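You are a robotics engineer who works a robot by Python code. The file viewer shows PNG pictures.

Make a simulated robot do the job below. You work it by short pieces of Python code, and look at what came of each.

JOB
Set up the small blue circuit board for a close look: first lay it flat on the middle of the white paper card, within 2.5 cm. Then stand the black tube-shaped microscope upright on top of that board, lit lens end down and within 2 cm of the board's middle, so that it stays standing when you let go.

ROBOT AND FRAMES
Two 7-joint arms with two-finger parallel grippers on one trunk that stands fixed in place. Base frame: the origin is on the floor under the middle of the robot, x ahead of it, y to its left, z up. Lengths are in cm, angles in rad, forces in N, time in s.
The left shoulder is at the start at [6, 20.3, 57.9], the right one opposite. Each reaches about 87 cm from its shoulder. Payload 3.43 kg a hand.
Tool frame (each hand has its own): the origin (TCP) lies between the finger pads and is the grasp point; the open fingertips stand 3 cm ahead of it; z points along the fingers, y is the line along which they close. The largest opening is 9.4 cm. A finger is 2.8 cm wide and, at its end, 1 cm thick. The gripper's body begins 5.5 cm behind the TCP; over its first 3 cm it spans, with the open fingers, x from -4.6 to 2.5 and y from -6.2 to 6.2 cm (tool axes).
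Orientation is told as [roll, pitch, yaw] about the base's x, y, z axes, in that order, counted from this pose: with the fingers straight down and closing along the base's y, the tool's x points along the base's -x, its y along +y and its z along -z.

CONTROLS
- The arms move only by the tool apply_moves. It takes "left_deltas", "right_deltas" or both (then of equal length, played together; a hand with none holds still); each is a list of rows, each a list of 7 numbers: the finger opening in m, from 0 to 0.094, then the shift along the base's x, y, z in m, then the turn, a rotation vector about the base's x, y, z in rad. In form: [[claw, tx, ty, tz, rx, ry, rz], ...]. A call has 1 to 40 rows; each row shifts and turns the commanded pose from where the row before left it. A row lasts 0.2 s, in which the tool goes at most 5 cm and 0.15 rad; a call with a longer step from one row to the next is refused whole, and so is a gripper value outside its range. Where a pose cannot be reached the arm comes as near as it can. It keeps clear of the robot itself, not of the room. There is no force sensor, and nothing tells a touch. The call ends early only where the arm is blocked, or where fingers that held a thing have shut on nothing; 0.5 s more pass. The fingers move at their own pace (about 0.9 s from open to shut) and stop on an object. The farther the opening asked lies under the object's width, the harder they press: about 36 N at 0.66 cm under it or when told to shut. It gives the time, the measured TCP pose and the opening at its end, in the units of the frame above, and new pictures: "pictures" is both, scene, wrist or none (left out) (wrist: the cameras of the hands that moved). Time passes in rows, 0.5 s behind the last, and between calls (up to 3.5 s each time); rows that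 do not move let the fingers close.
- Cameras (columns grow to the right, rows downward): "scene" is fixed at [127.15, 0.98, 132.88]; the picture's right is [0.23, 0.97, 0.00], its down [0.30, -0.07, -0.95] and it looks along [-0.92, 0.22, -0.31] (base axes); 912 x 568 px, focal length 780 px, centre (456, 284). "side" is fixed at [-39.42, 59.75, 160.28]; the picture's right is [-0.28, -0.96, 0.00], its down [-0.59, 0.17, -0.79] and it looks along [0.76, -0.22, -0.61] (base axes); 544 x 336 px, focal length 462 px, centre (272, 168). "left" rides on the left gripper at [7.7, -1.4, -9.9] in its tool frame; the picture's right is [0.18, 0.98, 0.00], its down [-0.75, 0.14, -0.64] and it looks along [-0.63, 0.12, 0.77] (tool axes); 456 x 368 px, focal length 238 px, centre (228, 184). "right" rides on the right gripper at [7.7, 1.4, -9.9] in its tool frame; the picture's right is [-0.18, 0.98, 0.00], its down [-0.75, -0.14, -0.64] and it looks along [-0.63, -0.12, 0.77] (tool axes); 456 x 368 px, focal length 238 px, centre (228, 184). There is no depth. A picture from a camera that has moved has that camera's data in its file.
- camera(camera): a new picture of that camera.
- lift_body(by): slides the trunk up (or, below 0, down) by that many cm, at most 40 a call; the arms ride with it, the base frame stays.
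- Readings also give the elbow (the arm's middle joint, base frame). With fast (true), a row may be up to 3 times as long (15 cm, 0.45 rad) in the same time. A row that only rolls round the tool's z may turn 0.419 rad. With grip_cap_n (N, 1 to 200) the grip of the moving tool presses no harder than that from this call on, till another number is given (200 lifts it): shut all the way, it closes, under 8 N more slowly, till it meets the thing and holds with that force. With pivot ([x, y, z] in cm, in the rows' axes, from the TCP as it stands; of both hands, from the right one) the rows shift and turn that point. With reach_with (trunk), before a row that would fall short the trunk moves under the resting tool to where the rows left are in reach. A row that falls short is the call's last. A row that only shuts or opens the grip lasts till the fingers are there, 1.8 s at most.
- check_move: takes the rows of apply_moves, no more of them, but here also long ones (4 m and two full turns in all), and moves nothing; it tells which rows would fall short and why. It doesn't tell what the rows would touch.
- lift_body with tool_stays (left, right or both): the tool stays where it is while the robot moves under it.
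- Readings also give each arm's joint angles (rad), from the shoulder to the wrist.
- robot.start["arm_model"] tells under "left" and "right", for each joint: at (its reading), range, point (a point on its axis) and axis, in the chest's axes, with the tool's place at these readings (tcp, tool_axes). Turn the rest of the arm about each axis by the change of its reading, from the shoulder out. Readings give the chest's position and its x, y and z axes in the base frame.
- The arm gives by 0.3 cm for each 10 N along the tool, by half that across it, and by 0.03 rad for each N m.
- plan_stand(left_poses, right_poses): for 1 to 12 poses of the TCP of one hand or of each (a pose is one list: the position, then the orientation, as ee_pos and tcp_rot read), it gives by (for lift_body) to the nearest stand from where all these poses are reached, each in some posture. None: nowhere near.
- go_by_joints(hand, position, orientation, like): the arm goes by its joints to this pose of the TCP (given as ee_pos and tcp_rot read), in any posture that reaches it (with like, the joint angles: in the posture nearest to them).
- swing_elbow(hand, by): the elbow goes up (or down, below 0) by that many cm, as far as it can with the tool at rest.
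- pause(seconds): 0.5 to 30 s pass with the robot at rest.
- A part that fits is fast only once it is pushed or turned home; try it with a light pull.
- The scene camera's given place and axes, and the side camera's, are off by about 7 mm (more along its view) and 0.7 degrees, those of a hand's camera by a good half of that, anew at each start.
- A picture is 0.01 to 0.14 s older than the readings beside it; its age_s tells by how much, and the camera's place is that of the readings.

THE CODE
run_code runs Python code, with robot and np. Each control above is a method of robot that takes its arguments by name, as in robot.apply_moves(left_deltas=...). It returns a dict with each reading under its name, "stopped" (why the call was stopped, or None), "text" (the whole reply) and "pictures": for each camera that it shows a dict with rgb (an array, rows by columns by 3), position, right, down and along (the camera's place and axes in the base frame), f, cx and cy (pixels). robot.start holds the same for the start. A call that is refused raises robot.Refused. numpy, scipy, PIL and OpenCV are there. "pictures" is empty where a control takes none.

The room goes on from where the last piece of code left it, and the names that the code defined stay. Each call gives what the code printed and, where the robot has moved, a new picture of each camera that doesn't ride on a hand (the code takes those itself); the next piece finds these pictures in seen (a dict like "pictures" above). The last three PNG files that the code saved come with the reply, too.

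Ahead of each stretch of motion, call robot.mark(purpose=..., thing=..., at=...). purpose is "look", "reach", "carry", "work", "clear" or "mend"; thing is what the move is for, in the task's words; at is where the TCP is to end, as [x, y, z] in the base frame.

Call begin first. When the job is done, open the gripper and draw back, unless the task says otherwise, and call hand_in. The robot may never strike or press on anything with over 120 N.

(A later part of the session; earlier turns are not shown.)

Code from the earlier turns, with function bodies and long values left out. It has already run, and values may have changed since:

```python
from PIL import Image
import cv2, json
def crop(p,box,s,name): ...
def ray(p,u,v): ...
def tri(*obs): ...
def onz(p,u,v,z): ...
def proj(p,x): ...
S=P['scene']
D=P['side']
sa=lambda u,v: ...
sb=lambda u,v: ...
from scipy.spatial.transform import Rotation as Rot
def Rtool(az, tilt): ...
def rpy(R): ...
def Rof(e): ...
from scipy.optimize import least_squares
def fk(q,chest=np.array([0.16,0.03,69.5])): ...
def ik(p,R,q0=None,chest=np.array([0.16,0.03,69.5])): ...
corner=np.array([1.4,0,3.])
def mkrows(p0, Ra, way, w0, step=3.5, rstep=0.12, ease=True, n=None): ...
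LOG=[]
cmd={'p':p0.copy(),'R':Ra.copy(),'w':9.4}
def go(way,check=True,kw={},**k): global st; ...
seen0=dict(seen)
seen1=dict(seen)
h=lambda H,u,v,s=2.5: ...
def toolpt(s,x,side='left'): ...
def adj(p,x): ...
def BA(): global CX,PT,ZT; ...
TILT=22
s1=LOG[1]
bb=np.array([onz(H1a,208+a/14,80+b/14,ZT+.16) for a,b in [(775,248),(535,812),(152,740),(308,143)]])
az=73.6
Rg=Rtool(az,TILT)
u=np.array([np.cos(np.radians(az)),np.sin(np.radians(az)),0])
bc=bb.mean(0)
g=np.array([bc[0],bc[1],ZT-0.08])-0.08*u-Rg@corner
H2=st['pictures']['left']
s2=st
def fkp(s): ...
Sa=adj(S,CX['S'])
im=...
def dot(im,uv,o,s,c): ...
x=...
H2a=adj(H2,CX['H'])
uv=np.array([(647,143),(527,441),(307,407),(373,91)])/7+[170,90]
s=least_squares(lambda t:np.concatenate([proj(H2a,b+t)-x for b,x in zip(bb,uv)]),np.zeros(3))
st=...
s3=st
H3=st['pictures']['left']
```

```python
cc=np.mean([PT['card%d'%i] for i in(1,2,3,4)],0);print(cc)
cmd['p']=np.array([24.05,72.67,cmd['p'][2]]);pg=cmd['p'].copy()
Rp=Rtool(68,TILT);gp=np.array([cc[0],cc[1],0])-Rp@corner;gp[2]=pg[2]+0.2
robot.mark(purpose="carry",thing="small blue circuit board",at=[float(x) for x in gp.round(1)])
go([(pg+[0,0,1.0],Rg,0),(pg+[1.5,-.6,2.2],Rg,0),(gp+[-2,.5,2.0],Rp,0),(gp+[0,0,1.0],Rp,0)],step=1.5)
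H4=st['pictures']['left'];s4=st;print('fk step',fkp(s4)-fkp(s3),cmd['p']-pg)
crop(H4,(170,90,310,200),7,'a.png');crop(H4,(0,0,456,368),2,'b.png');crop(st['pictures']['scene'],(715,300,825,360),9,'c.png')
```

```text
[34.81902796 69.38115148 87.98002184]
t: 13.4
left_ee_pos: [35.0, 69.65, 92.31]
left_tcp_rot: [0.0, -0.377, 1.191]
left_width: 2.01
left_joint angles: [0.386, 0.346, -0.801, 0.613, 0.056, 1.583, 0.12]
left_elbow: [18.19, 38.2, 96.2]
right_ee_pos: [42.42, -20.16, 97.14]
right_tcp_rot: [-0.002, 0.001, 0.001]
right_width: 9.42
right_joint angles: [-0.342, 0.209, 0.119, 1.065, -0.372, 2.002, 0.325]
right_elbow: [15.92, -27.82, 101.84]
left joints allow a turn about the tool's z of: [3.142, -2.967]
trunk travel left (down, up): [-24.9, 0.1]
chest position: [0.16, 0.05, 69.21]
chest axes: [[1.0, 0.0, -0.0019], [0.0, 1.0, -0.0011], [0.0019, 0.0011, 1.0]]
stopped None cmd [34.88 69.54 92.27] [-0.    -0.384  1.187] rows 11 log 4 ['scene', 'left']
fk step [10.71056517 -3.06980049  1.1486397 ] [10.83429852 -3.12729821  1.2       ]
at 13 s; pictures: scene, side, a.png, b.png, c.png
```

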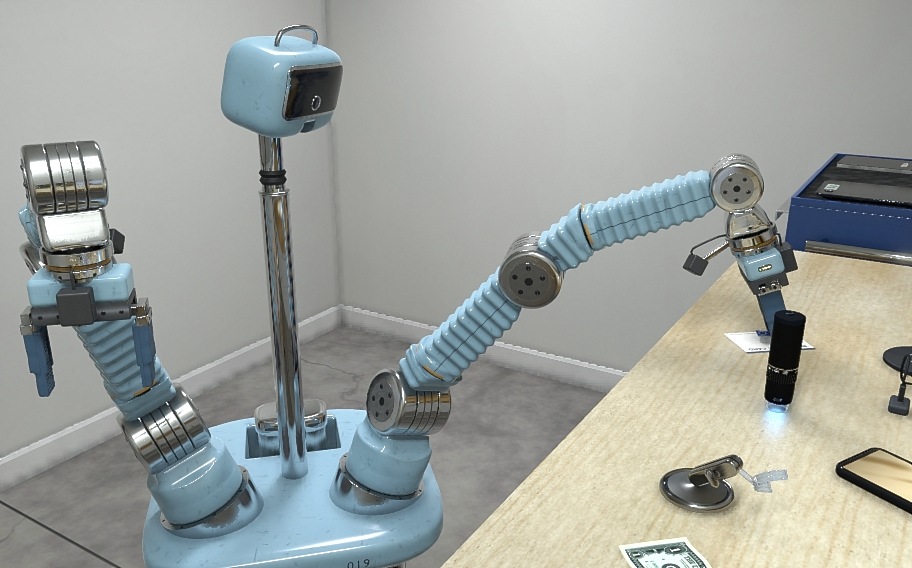

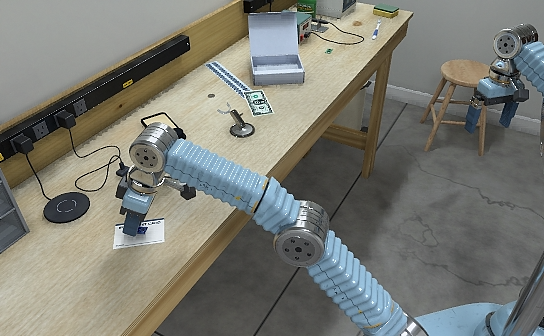

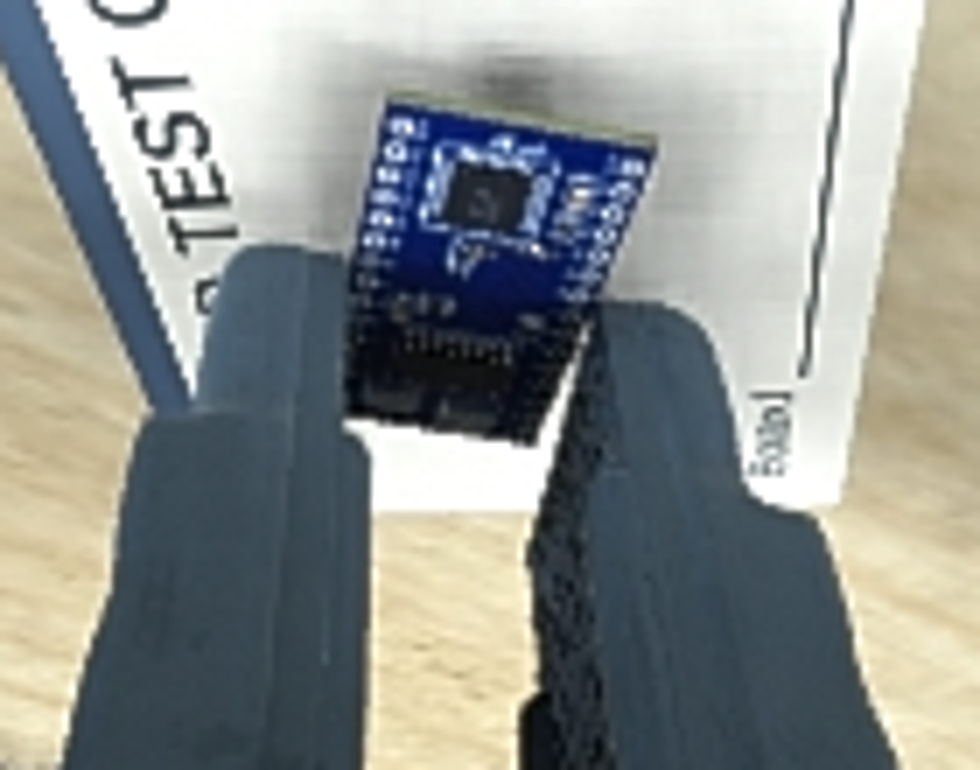

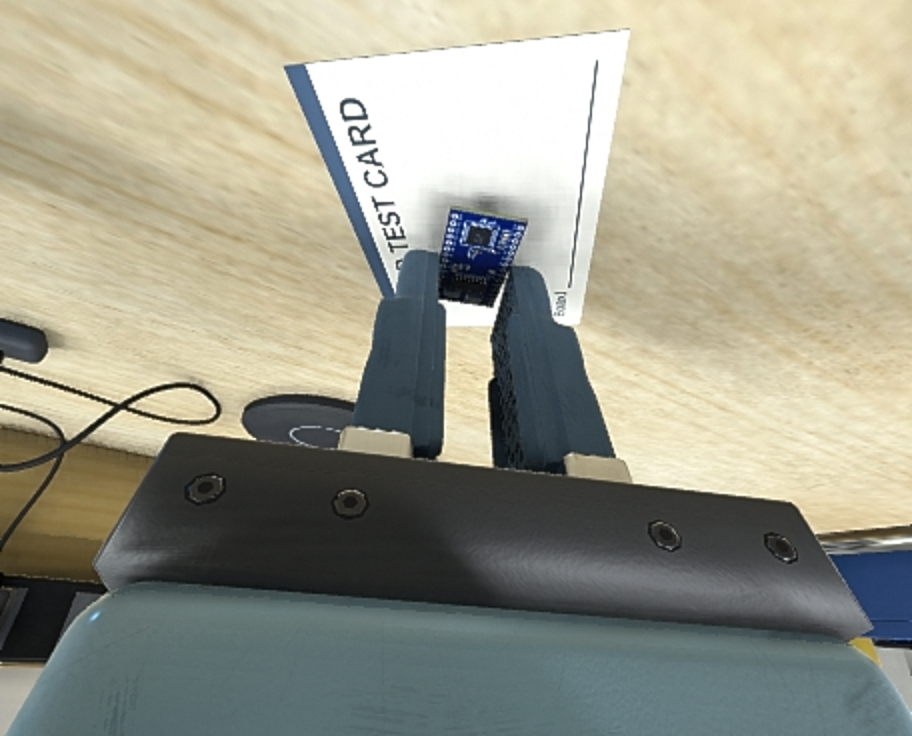

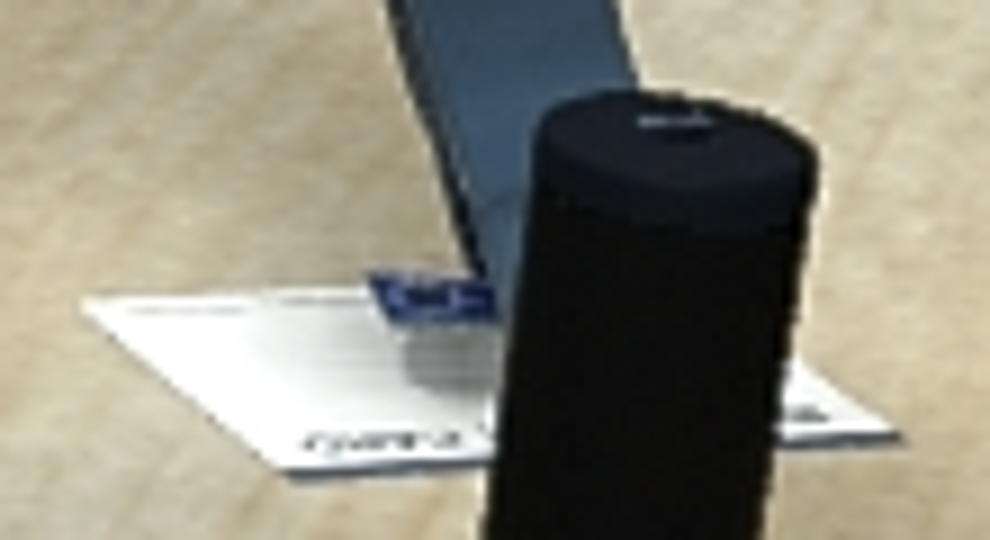

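```python
H4a=adj(H4,CX['H']);uv=np.array([(631,29),(579,323.5),(284,66)])/2
s=least_squares(lambda t:np.concatenate([proj(H4a,PT[b]+t)-x for b,x in zip(['card1','card2','card4'],uv)]),np.zeros(3));print(s.x,s.fun.round(2))
off=cc+s.x-toolpt(s4,corner);print('card middle from finger corner',off)
if np.linalg.norm(off[:2])<0.6 and -1.35<off[2]<-0.85:
    go([(cmd['p']+[off[0],off[1],-1.02],Rp,0)],n=4)
    s5=st
    crop(st['pictures']['left'],(170,90,310,200),7,'a.png')
    robot.mark(purpose="clear",thing="small blue circuit board",at=[float(x) for x in (cmd['p']+[-1,-3,5]).round(1)])
    st=robot.apply_moves(left_deltas=[[0.034,0,0,0,0,0,0]],pictures='both');LOG.append(st);cmd['w']=3.4;print(st['text']);s6=st
    crop(st['pictures']['left'],(170,90,310,200),7,'b.png');crop(st['pictures']['left'],(0,0,456,368),2,'c.png')
```

```text
[ 0.19596359  0.05038089 -0.14736653] [-0.5   1.35  0.73  0.76  0.13 -1.92]
card middle from finger corner [ 0.08813093 -0.03524199 -1.17263911]
t: 14.7
left_ee_pos: [35.11, 69.66, 91.39]
left_tcp_rot: [-0.001, -0.381, 1.19]
left_width: 2.01
left_joint angles: [0.339, 0.319, -0.808, 0.7, 0.021, 1.524, 0.134]
left_elbow: [17.54, 37.51, 96.74]
right_ee_pos: [42.42, -20.18, 97.14]
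right_tcp_rot: [-0.001, 0.001, 0.001]
right_width: 9.42
right_joint angles: [-0.342, 0.209, 0.119, 1.065, -0.372, 2.002, 0.325]
right_elbow: [15.92, -27.82, 101.84]
left joints allow a turn about the tool's z of: [3.142, -2.967]
trunk travel left (down, up): [-24.9, 0.1]
chest position: [0.16, 0.03, 69.21]
chest axes: [[1.0, 0.0, -0.0018], [0.0, 1.0, -0.0008], [0.0018, 0.0008, 1.0]]
stopped None cmd [34.97 69.51 91.25] [-0.    -0.384  1.187] rows 4 log 5 ['scene', 'left']
t: 15.2
left_ee_pos: [34.92, 69.61, 91.35]
left_tcp_rot: [0.001, -0.387, 1.191]
left_width: 3.44
left_joint angles: [0.319, 0.305, -0.812, 0.726, 0.002, 1.504, 0.14]
left_elbow: [17.28, 37.21, 97.39]
right_ee_pos: [42.42, -20.17, 97.13]
right_tcp_rot: [-0.001, 0.001, 0.001]
right_width: 9.42
right_joint angles: [-0.342, 0.211, 0.119, 1.065, -0.372, 2.002, 0.325]
right_elbow: [15.92, -27.82, 101.84]
left joints allow a turn about the tool's z of: [3.142, -2.967]
trunk travel left (down, up): [-24.9, 0.1]
chest position: [0.14, 0.03, 69.21]
chest axes: [[1.0, 0.0, -0.0016], [0.0, 1.0, -0.0008], [0.0016, 0.0008, 1.0]]
at 15 s; pictures: scene, side, a.png, b.png, c.png
```

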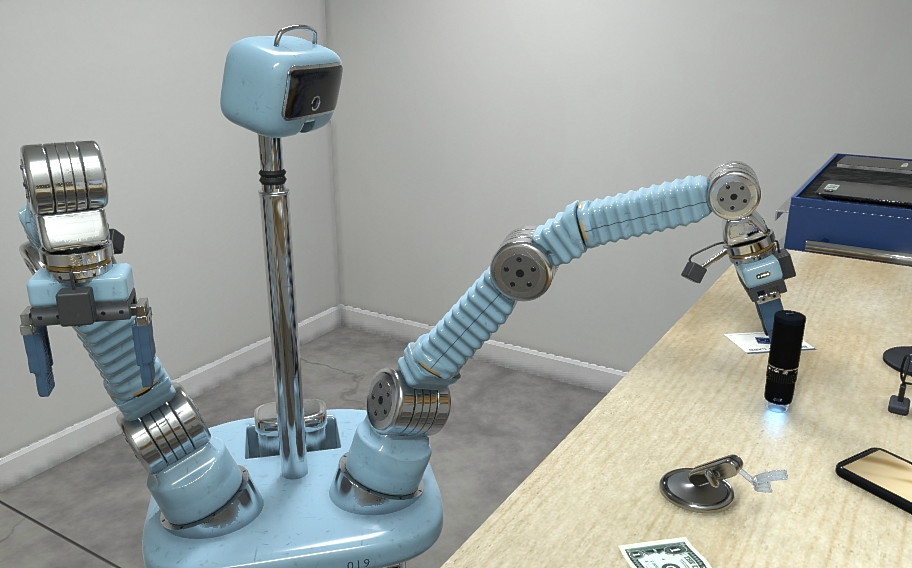

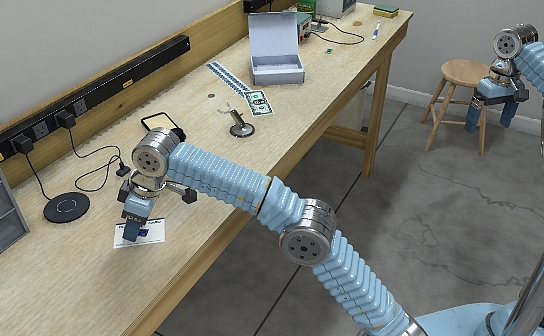

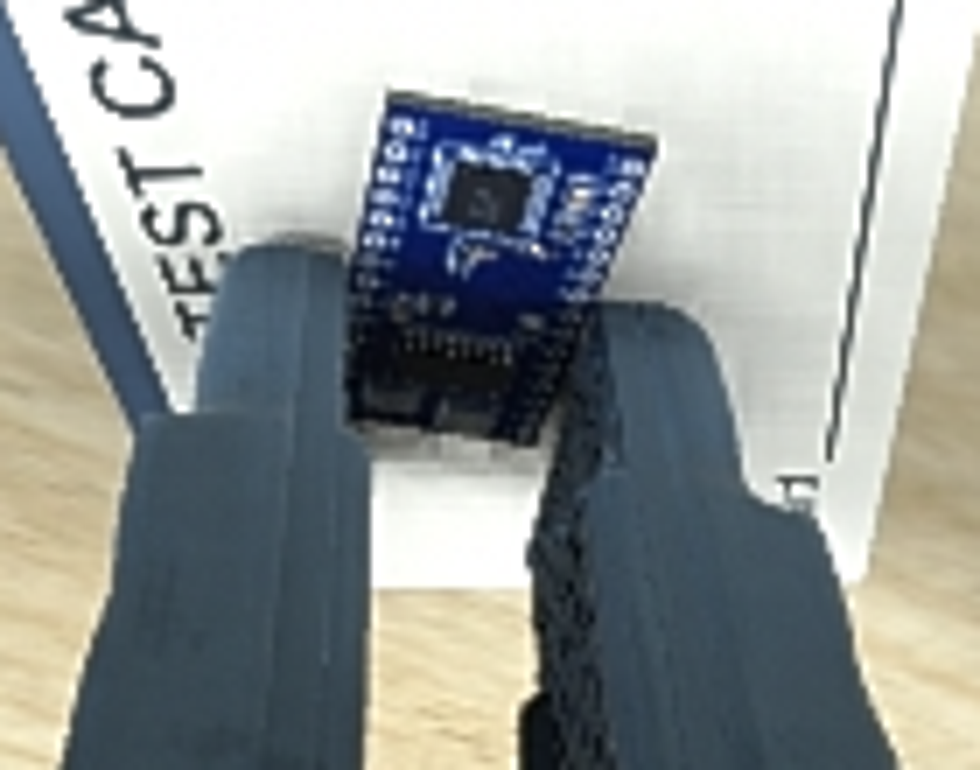

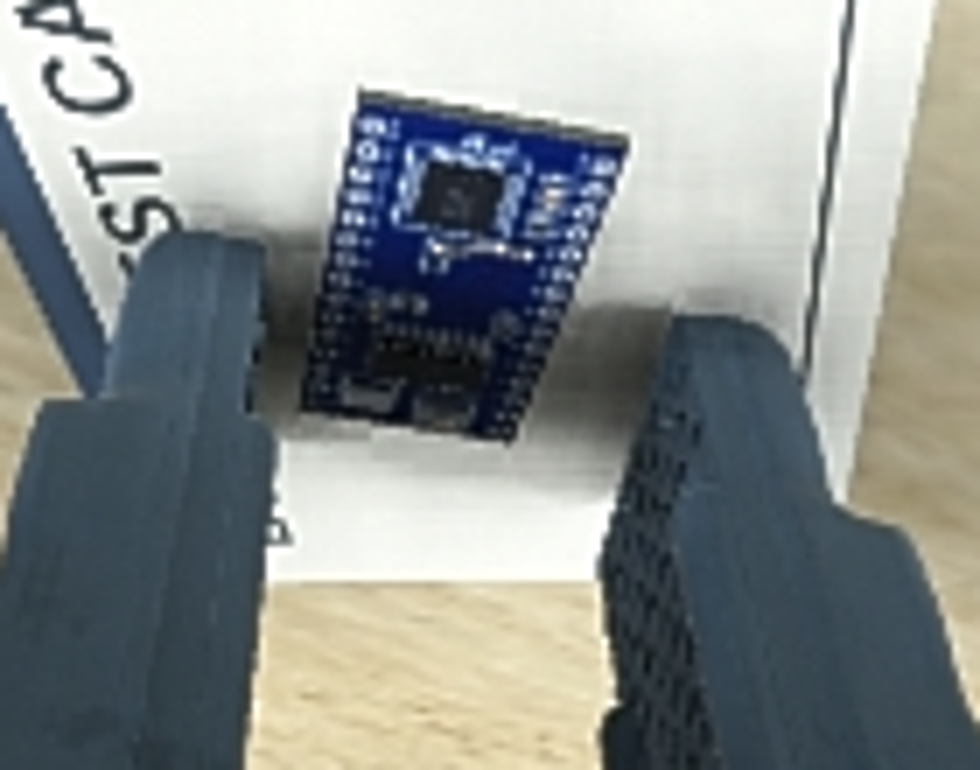

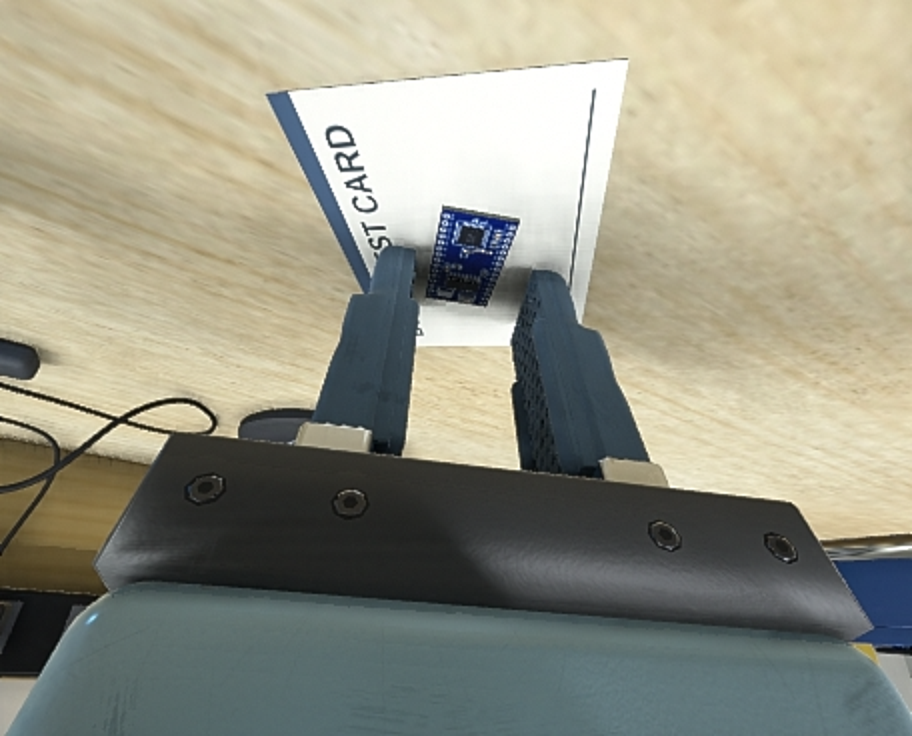

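```python
H6a=adj(s6['pictures']['left'],CX['H'])
b6=np.array([onz(H6a,170+a/7,90+b/7,ZT+.18) for a,b in [(631,148),(513,443),(299,411),(358,99)]]);print(b6.round(2),b6.mean(0))
print([onz(H6a,a/2,b/2,ZT+.02).round(2) for a,b in [(629,58),(266,93)]],PT['card1'],PT['card4'])
mc=np.array([53.4,57.98,96.5]);MAZ=45;MT=60
Rm=Rtool(MAZ,MT);um=np.array([np.cos(np.radians(MAZ)),np.sin(np.radians(MAZ)),0])
p=cmd['p'].copy()
way=[(p+[-.15,-.4,1.6],Rtool(68,23),3.4),([37.5,60,97],Rtool(58,40),6),(mc-8.5*um+[0,0,2],Rm,7.0)]
rows=mkrows(cmd['p'],cmd['R'],way,3.4,step=2.5,rstep=.09)
pp=p.copy();RR=cmd['R'].copy()
for r in rows:
    pp=pp+np.array(r[1:4])*100;RR=Rot.from_rotvec(r[4:]).as_matrix()@RR
    Q=np.array([pp+RR@np.array(x) for x in [[a,b*(r[0]*50+1.5),3] for a in(-1.4,1.4) for b in(-1,1)]+[[a,b,-5.5] for a in(-4.6,2.5) for b in(-6.2,6.2)]+[[10,-1.4,-9]]])
    print(pp.round(1),'clear mic',(np.linalg.norm(Q[:,:2]-mc[:2],axis=1).min()-1.7).round(1),'z',(Q[:,2].min()-ZT).round(1))
robot.mark(purpose="reach",thing="black tube-shaped microscope",at=[float(x) for x in mc])
go(way,step=2.5,rstep=.09);s7=st
H7=st['pictures']['left'];crop(H7,(0,0,456,368),2.5,'a.png');crop(st['pictures']['scene'],(680,280,840,430),6,'b.png')
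```

```text
[[33.38 68.1  88.14]
 [34.81 71.69 88.14]
 [36.71 70.96 88.14]
 [35.28 67.34 88.14]] [35.04459193 69.52163622 88.13994566]
[array([31.06, 64.46, 87.98]), array([38.22, 63.92, 87.98])] [30.76065496 64.46368249 87.9815196 ] [38.06515139 63.78381345 87.97900061]
[34.9 69.3 92.2] clear mic 13.6 z 0.9
[34.9 68.6 93.5] clear mic 13.5 z 2.2
[35.2 66.8 94.8] clear mic 12.4 z 3.5
[35.9 64.3 95.8] clear mic 10.7 z 4.5
[36.7 61.8 96.5] clear mic 9.5 z 5.3
[37.7 59.7 97.1] clear mic 8.8 z 5.9
[38.9 58.  97.5] clear mic 7.3 z 6.4
[40.5 56.3 97.9] clear mic 5.8 z 6.8
[42.4 54.8 98.2] clear mic 4.7 z 7.2
[44.7 53.4 98.4] clear mic 4.5 z 7.2
[46.5 52.4 98.5] clear mic 5.1 z 6.7
[47.4 52.  98.5] clear mic 5.5 z 6.4
t: 18.7
left_ee_pos: [47.31, 52.06, 98.55]
left_tcp_rot: [0.006, -1.048, 0.78]
left_width: 7.1
left_joint angles: [-0.363, -0.171, -0.415, 1.541, -1.157, 0.93, 0.864]
left_elbow: [4.25, 34.11, 100.84]
right_ee_pos: [42.42, -20.2, 97.13]
right_tcp_rot: [-0.001, 0.001, 0.001]
right_width: 9.42
right_joint angles: [-0.342, 0.211, 0.119, 1.063, -0.374, 2.004, 0.325]
right_elbow: [15.89, -27.68, 101.53]
left joints allow a turn about the tool's z of: [3.84, -2.094]
trunk travel left (down, up): [-24.9, 0.1]
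chest position: [0.15, 0.01, 69.18]
chest axes: [[1.0, 0.0, -0.0017], [0.0, 1.0, -0.0006], [0.0017, 0.0006, 1.0]]
stopped None cmd [47.39 51.97 98.5 ] [ 0.    -1.047  0.785] rows 12 log 7 ['scene', 'left']
at 19 s; pictures: scene, side, a.png, b.png
```

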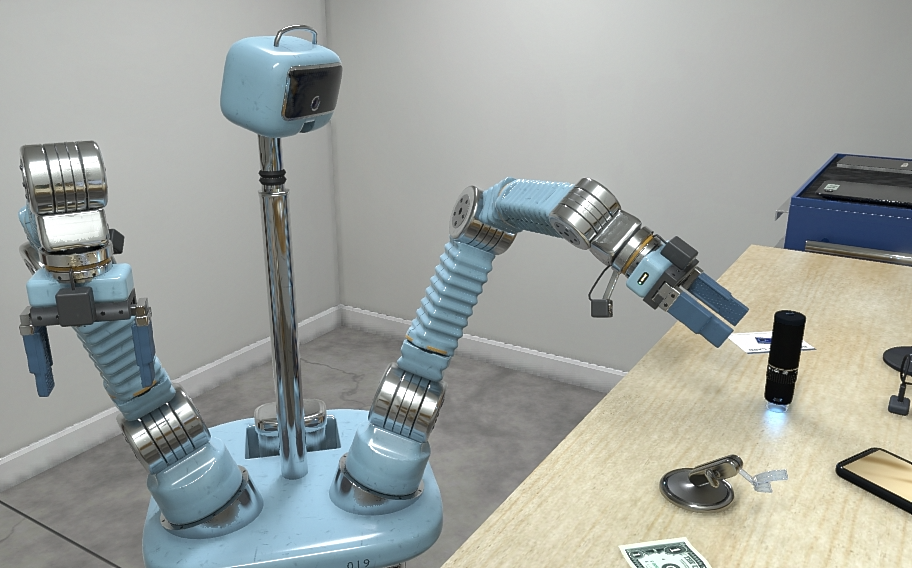

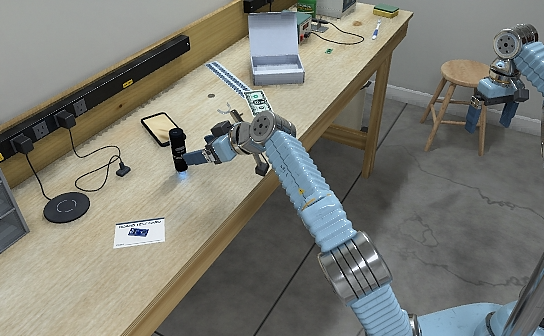

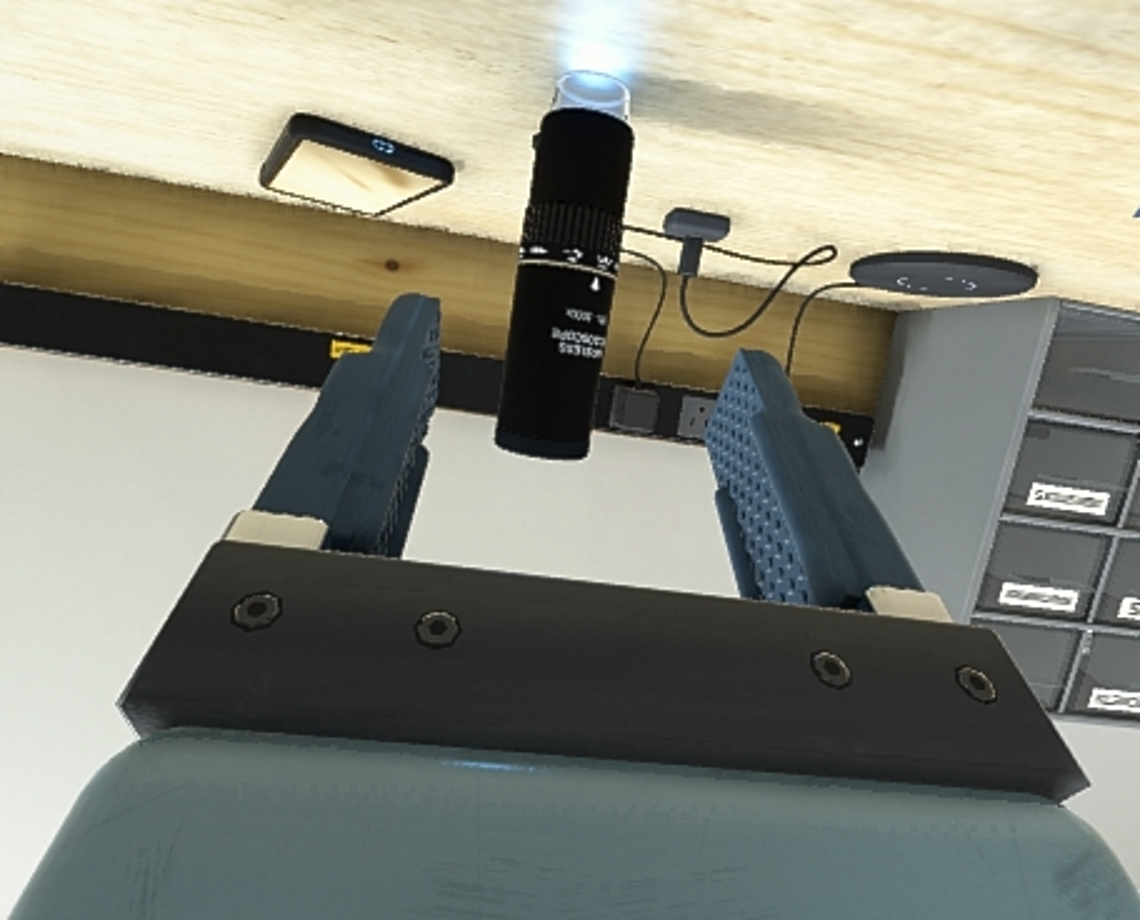

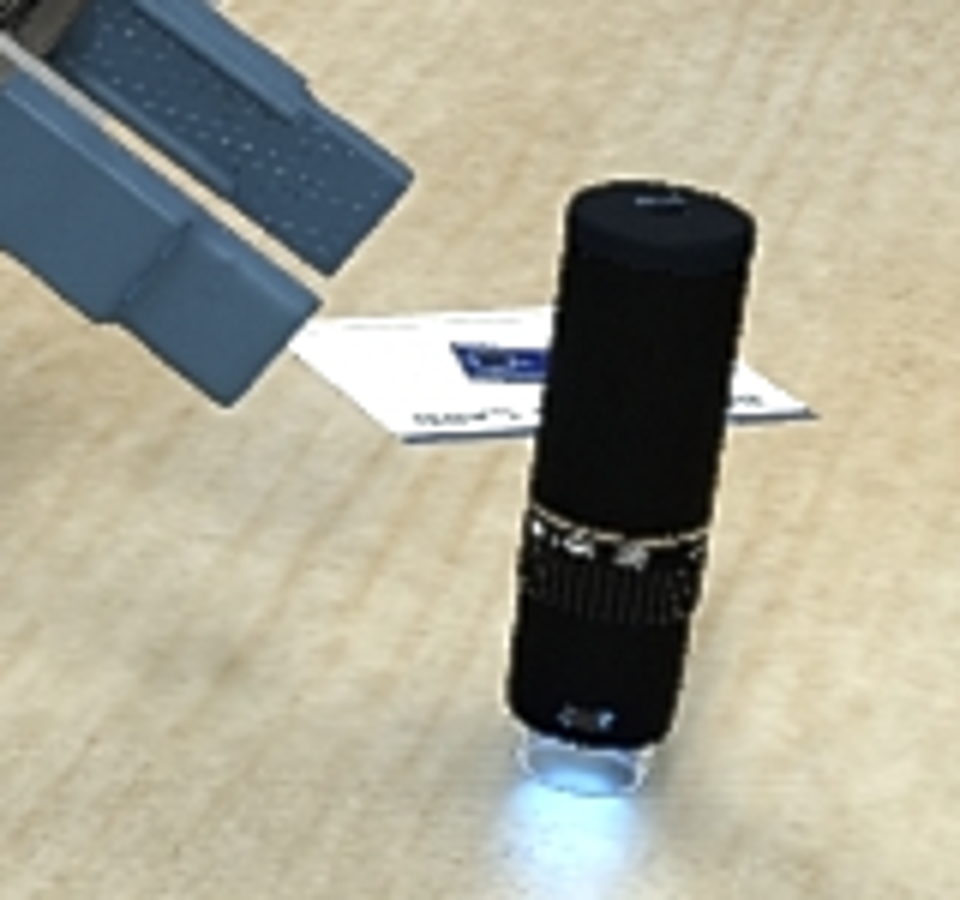

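```python
H7a=adj(H7,CX['H']);Da=adj(D,CX['D'])
def edges(rgb,v,u0,u1,th=None):
    g=np.asarray(rgb,float)[v,u0:u1].mean(1);th=th or 80
    i=np.where(g<th)[0];a,b=i[0],i[-1]
    return u0+a+.5-(th-g[a])/(g[a-1]-g[a]),u0+b+.5+(th-g[b])/(g[b+1]-g[b])
E=[]
for v in (66,72,78): E+=[(H7a,x,v+.5) for x in edges(H7['rgb'],v,200,262,110)]
for v in (170,173): E+=[(H7a,x,v+.5) for x in edges(H7['rgb'],v,190,240,90)][:1 if v==170 else 2]
for v in (325,330,358,392): E+=[(Sa,x,v+.5) for x in edges(S['rgb'],v,758,815,100)]
def cylfit(E,x0):
    def f(x):
        r=[]
        for p,uu,v in E:
            o,d=ray(p,uu,v);n=np.array([-d[1],d[0]])/np.linalg.norm(d[:2]);r.append(abs((x[:2]-o[:2])@n)-x[2])
        return r
    s=least_squares(f,x0);return s.x,s.fun.round(2)
x,r=cylfit(E,[53.4,58,1.7]);print(x,r)
im=np.array(Image.fromarray(H7['rgb'].astype(np.uint8)).crop((170,10,290,200)).resize((720,1140),Image.BICUBIC))
for z,rr in [(ZT,1.25),(89.2,x[2]),(94,x[2]),(100,x[2])]:
    for a in np.linspace(0,6.28,24): dot(im,proj(H7a,[x[0]+rr*np.cos(a),x[1]+rr*np.sin(a),z]),[170,10],6,(255,0,0))
Image.fromarray(im).save('a.png');crop(H7,(210,15,265,60),18,'b.png')
```

```text
Traceback (most recent call last):
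  File "code18", line 9, in <module>
    for v in (170,173): E+=[(H7a,x,v+.5) for x in edges(H7['rgb'],v,190,240,90)][:1 if v==170 else 2]
                                                  ~~~~~^^^^^^^^^^^^^^^^^^^^^^^^
  File "code18", line 6, in edges
    return u0+a+.5-(th-g[a])/(g[a-1]-g[a]),u0+b+.5+(th-g[b])/(g[b+1]-g[b])
                                                              ~^^^^^
IndexError: index 50 is out of bounds for axis 0 with size 50
at 19 s; pictures: none, as the robot has not moved
```

```python
E=[]
for v in (66,72,78): E+=[(H7a,x,v+.5) for x in edges(H7['rgb'],v,200,262,110)]
for v in (176,): E+=[(H7a,x,v+.5) for x in edges(H7['rgb'],v,190,240,90)]
for v in (325,330,358,392): E+=[(Sa,x,v+.5) for x in edges(S['rgb'],v,758,815,100)]
def cylfit(E,x0):
    def f(x):
        r=[]
        for p,uu,v in E:
            o,d=ray(p,uu,v);n=np.array([-d[1],d[0]])/np.linalg.norm(d[:2]);r.append(abs((x[:2]-o[:2])@n)-x[2])
        return r
    s=least_squares(f,x0);return s.x,s.fun.round(2)
x,r=cylfit(E,[53.4,58,1.7]);print(x,r);mx=x
im=np.array(Image.fromarray(H7['rgb'].astype(np.uint8)).crop((170,10,290,200)).resize((720,1140),Image.BICUBIC))
for z,rr in [(ZT,1.25),(89.2,x[2]),(94,x[2]),(100,x[2])]:
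    for a in np.linspace(0,6.28,24): dot(im,proj(H7a,[x[0]+rr*np.cos(a),x[1]+rr*np.sin(a),z]),[170,10],6,(255,0,0))
Image.fromarray(im).save('a.png');crop(H7,(210,15,265,60),18,'b.png')
```

```text
[53.47957371 57.91921936  1.6198336 ] [-0.04 -0.08 -0.04 -0.07 -0.06 -0.04 -0.01  0.05  0.08  0.04  0.08  0.03
  0.06  0.06 -0.06  0.  ]
at 19 s; pictures: a.png, b.png
```

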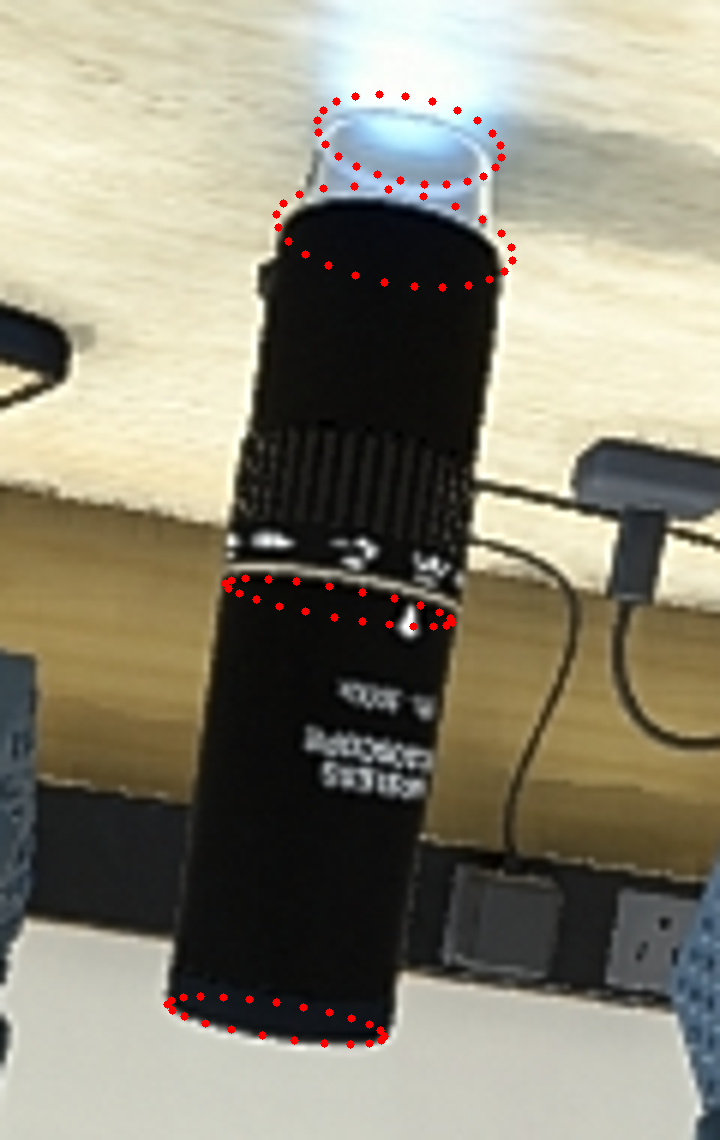

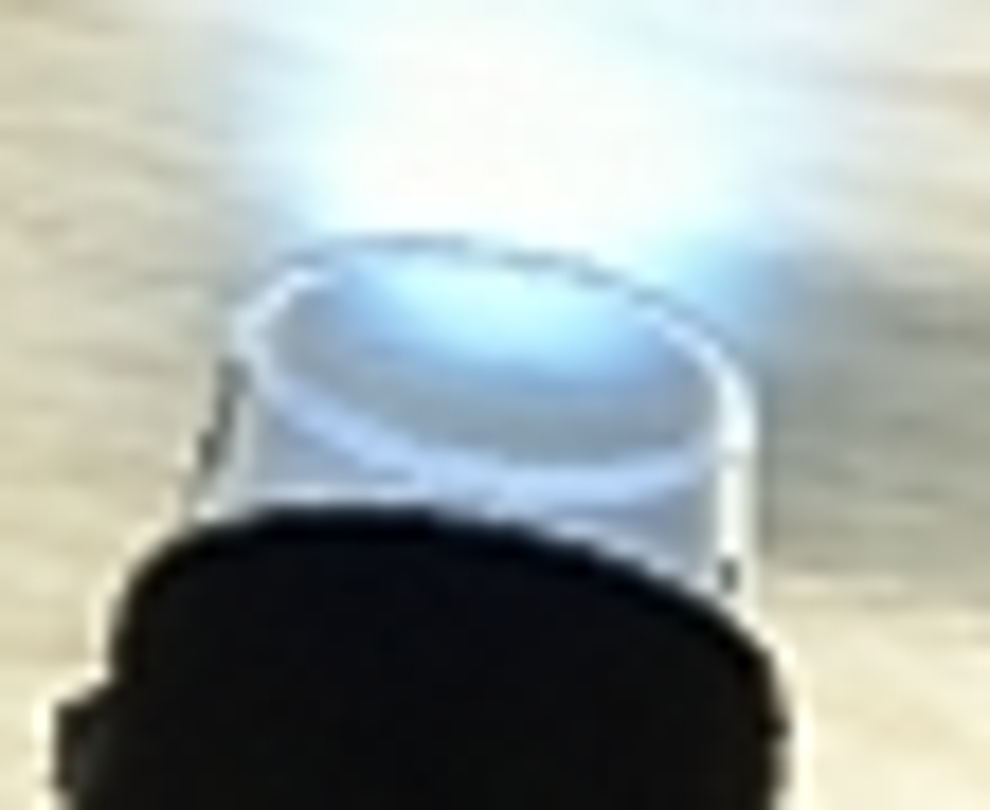

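```python
mc=np.array([mx[0],mx[1],96.7])-0.3*um
cmd['p']=(cmd['p']+np.array(s7['left_ee_pos']))/2
go([(mc-3*um+[0,0,.7],Rm,6.2),(mc,Rm,5.2)],step=1.8);s8=st
H8=st['pictures']['left'];crop(H8,(0,0,456,368),2.5,'a.png');crop(st['pictures']['scene'],(680,280,840,430),6,'b.png')
print(fkp(s8)-fkp(s7),rpy(fk(s8['left_joint angles'])[1]))
```

```text
t: 20.7
left_ee_pos: [53.39, 57.72, 96.76]
left_tcp_rot: [0.001, -1.043, 0.787]
left_width: 5.22
left_joint angles: [-0.241, 0.079, -0.586, 1.295, -0.826, 0.724, 0.634]
left_elbow: [11.93, 32.53, 101.14]
right_ee_pos: [42.42, -20.2, 97.13]
right_tcp_rot: [-0.001, 0.001, 0.001]
right_width: 9.42
right_joint angles: [-0.342, 0.209, 0.119, 1.063, -0.374, 2.004, 0.325]
right_elbow: [16.09, -27.67, 101.17]
left joints allow a turn about the tool's z of: [3.665, -3.491]
trunk travel left (down, up): [-24.9, 0.1]
chest position: [0.16, 0.01, 69.18]
chest axes: [[1.0, 0.0, -0.0019], [0.0, 1.0, -0.0006], [0.0019, 0.0006, 1.0]]
stopped None cmd [53.27 57.71 96.7 ] [ 0.    -1.047  0.785] rows 7 log 8 ['scene', 'left']
[ 6.07238589  5.71866548 -1.87197629] [-0.00409362 -1.04613039  0.79182782]
at 21 s; pictures: scene, side, a.png, b.png
```

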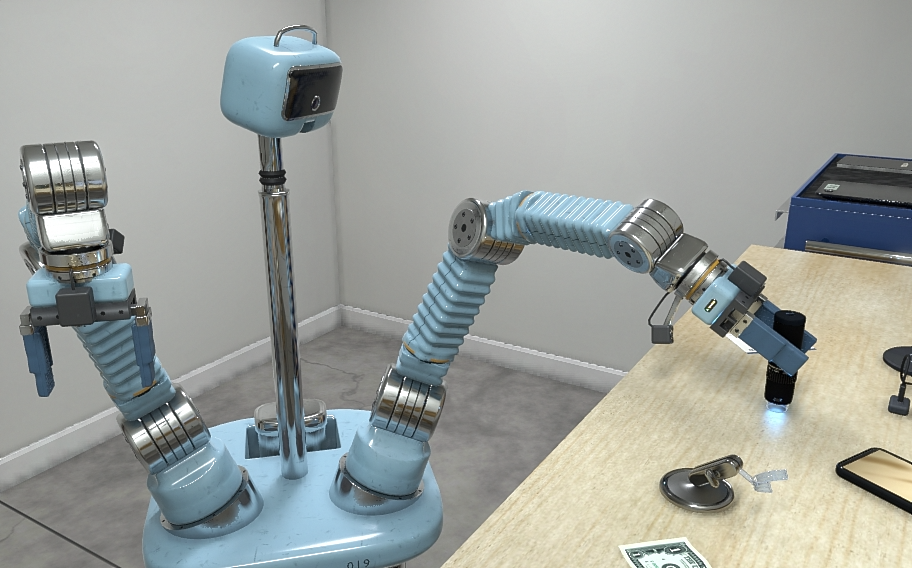

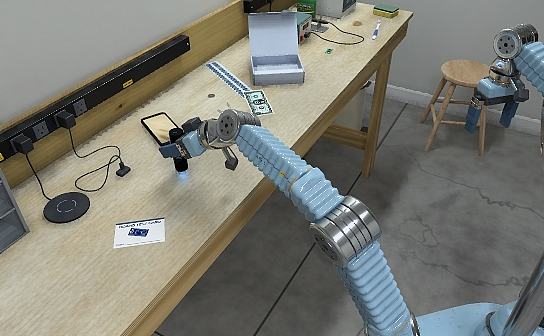

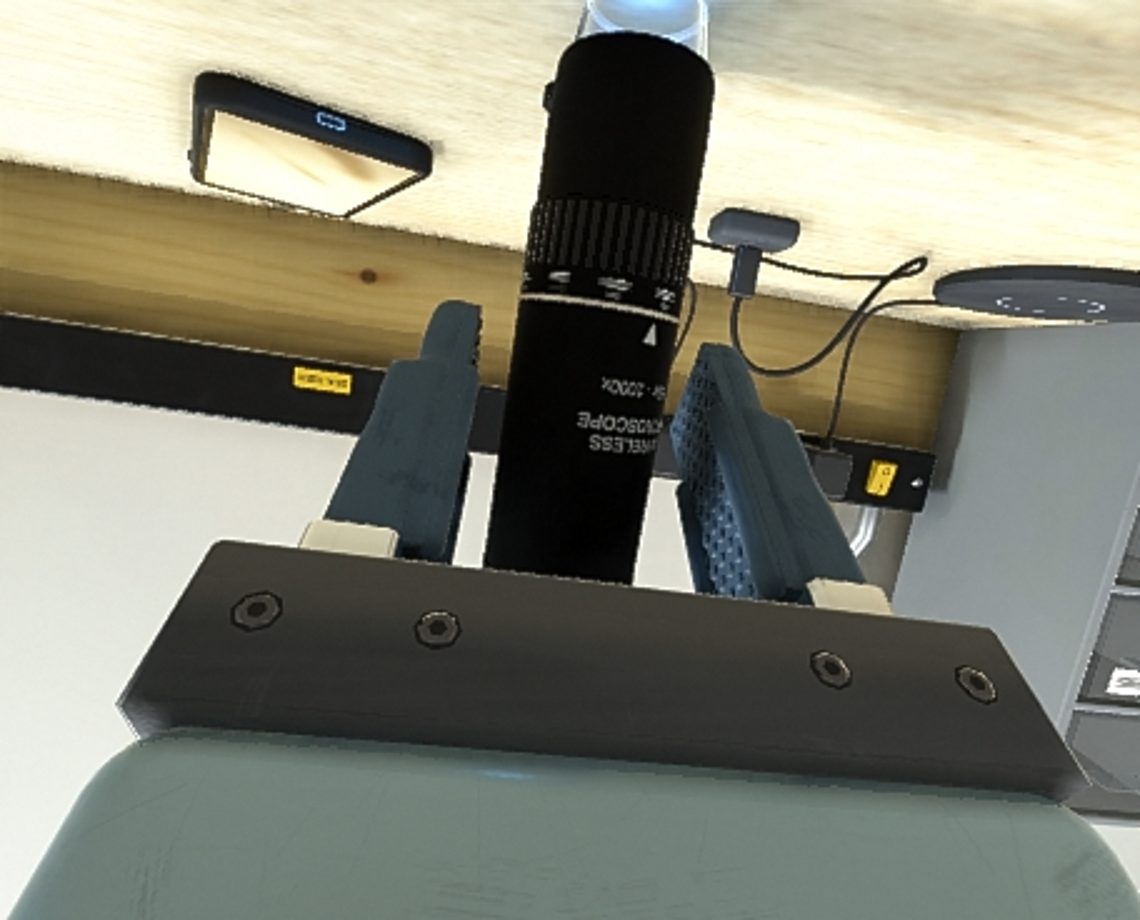

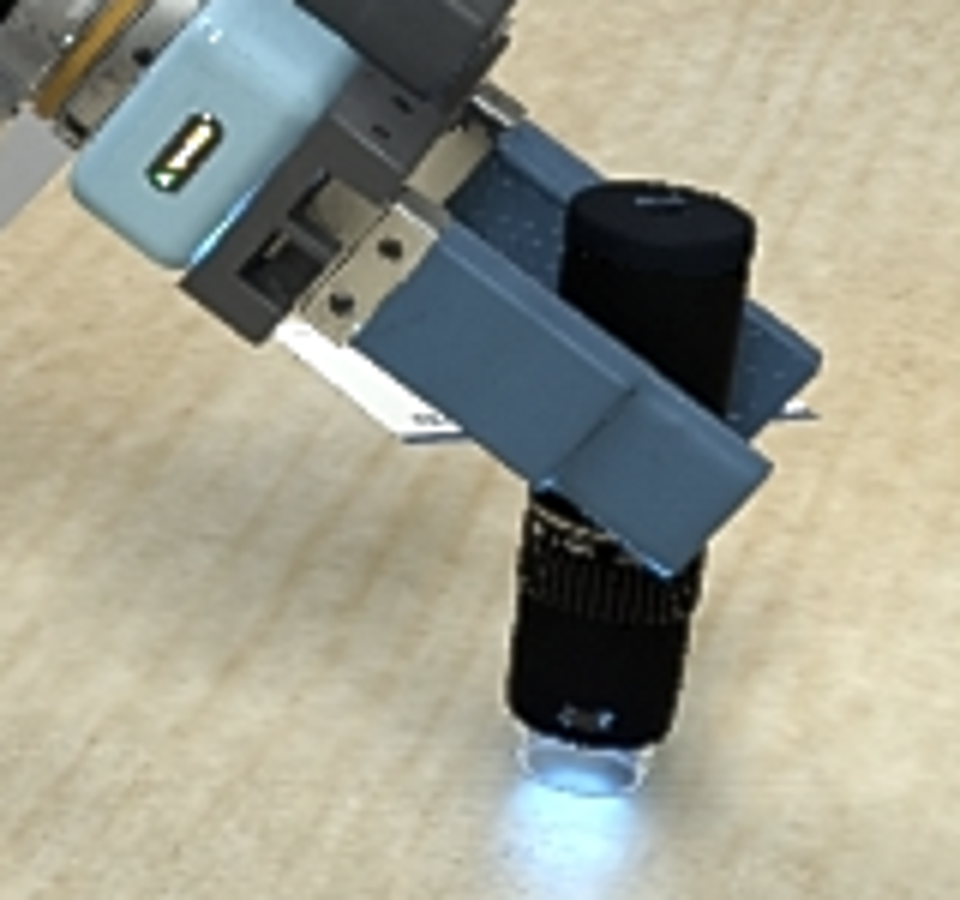

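```python
H8a=adj(H8,CX['H'])
E8=[]
for v in (52,60,68,76): E8+=[(H8a,x,v+.5) for x in edges(H8['rgb'],v,200,295,110)]
for v in (205,215,222): E8+=[(H8a,x,v+.5) for x in edges(H8['rgb'],v,190,266,100)]
x,r=cylfit(E8+E[8:],[53.4,58,1.7]);print(x,r)
rel=Rof(s8['left_tcp_rot']).T@(np.array([x[0],x[1],96.76])-s8['left_ee_pos']);print('axis in tool',rel)
if abs(rel[1])<0.2:
    st=robot.apply_moves(left_deltas=[[0.0,0,0,0,0,0,0],[0.0,0,0,0,0,0,0]],grip_cap_n=20,pictures='both');LOG.append(st);s9=st;cmd['w']=0;print(st['text'])
    H9=st['pictures']['left'];crop(H9,(0,0,456,368),2.5,'a.png');crop(st['pictures']['scene'],(680,280,840,430),6,'b.png')
```

```text
[53.65958941 57.78119959  1.61664064] [-0.04 -0.06 -0.05 -0.07 -0.06 -0.06 -0.04 -0.07  0.01  0.04  0.    0.04
  0.03  0.05  0.08  0.04  0.08  0.03  0.07  0.06 -0.06 -0.  ]
axis in tool [-0.11768179 -0.14793014  0.20172137]
t: 22.0
left_ee_pos: [53.39, 57.69, 96.78]
left_tcp_rot: [-0.003, -1.047, 0.789]
left_width: 3.75
left_joint angles: [-0.243, 0.075, -0.586, 1.299, -0.831, 0.719, 0.639]
left_elbow: [11.93, 32.53, 101.14]
right_ee_pos: [42.42, -20.22, 97.12]
right_tcp_rot: [-0.001, 0.001, 0.001]
right_width: 9.42
right_joint angles: [-0.342, 0.211, 0.119, 1.063, -0.372, 2.004, 0.325]
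right_elbow: [15.97, -27.69, 101.3]
left joints allow a turn about the tool's z of: [3.665, -3.491]
trunk travel left (down, up): [-24.9, 0.1]
chest position: [0.16, -0.0, 69.19]
chest axes: [[1.0, 0.0, -0.0018], [0.0, 1.0, -0.0004], [0.0018, 0.0004, 1.0]]
at 22 s; pictures: scene, side, a.png, b.png
```

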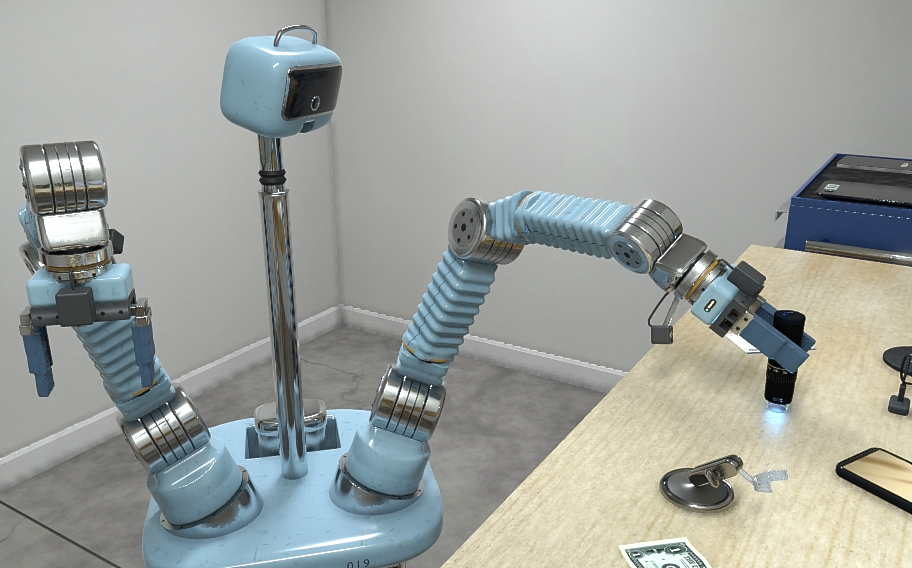

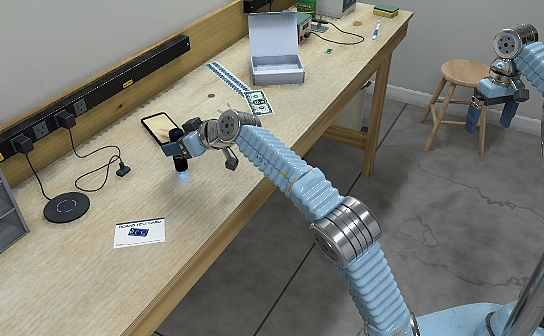

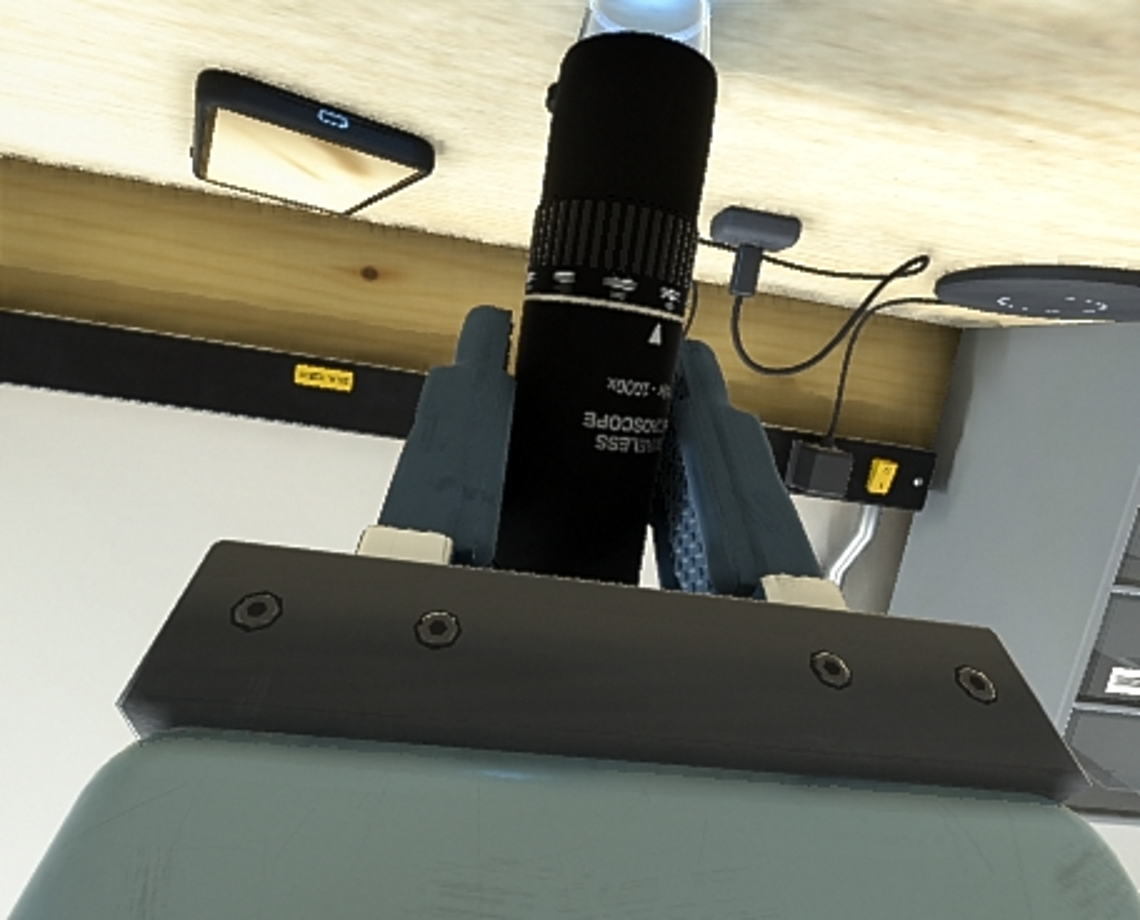

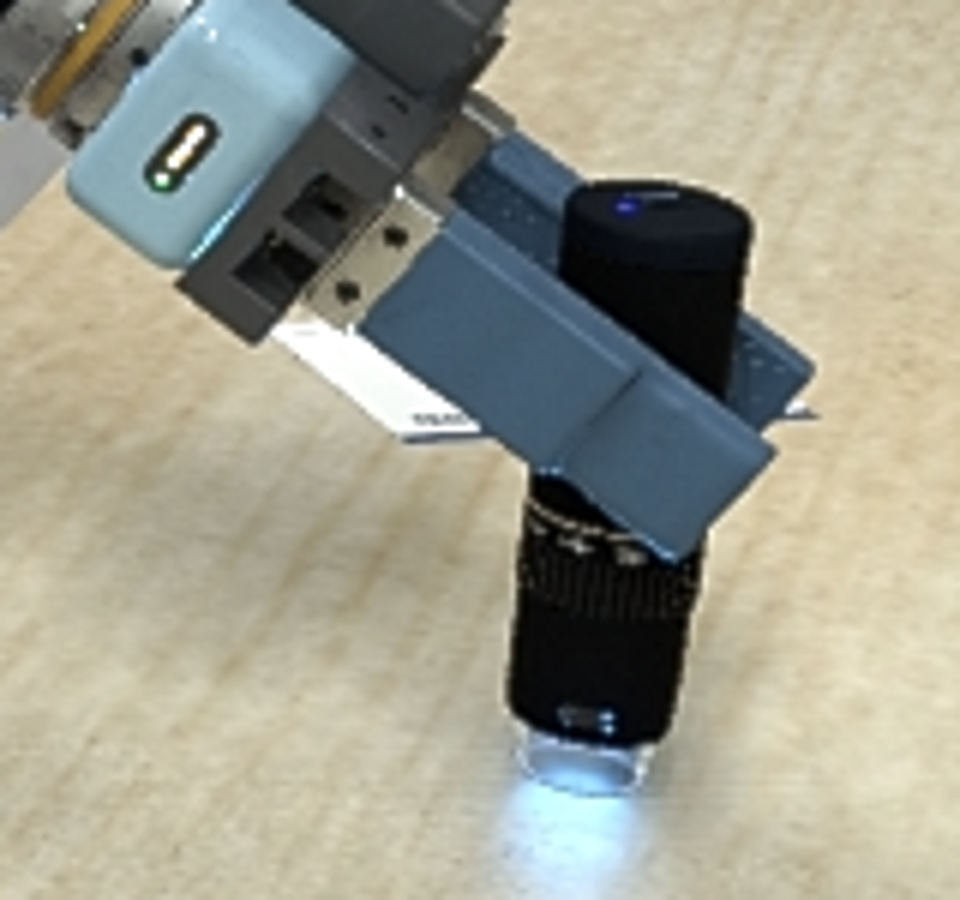

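```python
r=robot.camera(camera='left');print(r['text'])
Hn=r['pictures']['left'];Sn=robot.camera(camera='scene')['pictures']['scene']
ims=[S,seen0['scene'],seen1['scene']]+[l['pictures']['scene'] for l in LOG]+[seen['scene'],Sn]
t=[np.array(Image.fromarray(p['rgb'].astype(np.uint8)).crop((770,305,810,330)).resize((240,150),Image.BICUBIC)) for p in ims]
while len(t)%5: t.append(t[0]*0)
Image.fromarray(np.vstack([np.hstack(t[i:i+5]) for i in range(0,len(t),5)])).save('a.png')
def gam(p,gm=.5): return {'rgb':255*(np.asarray(p['rgb'])/255.)**gm}
crop(gam(Hn),(150,105,330,250),6,'b.png');crop(gam(H7),(265,125,375,255),8,'c.png')
```

```text
taken
at 22 s; pictures: a.png, b.png, c.png
```

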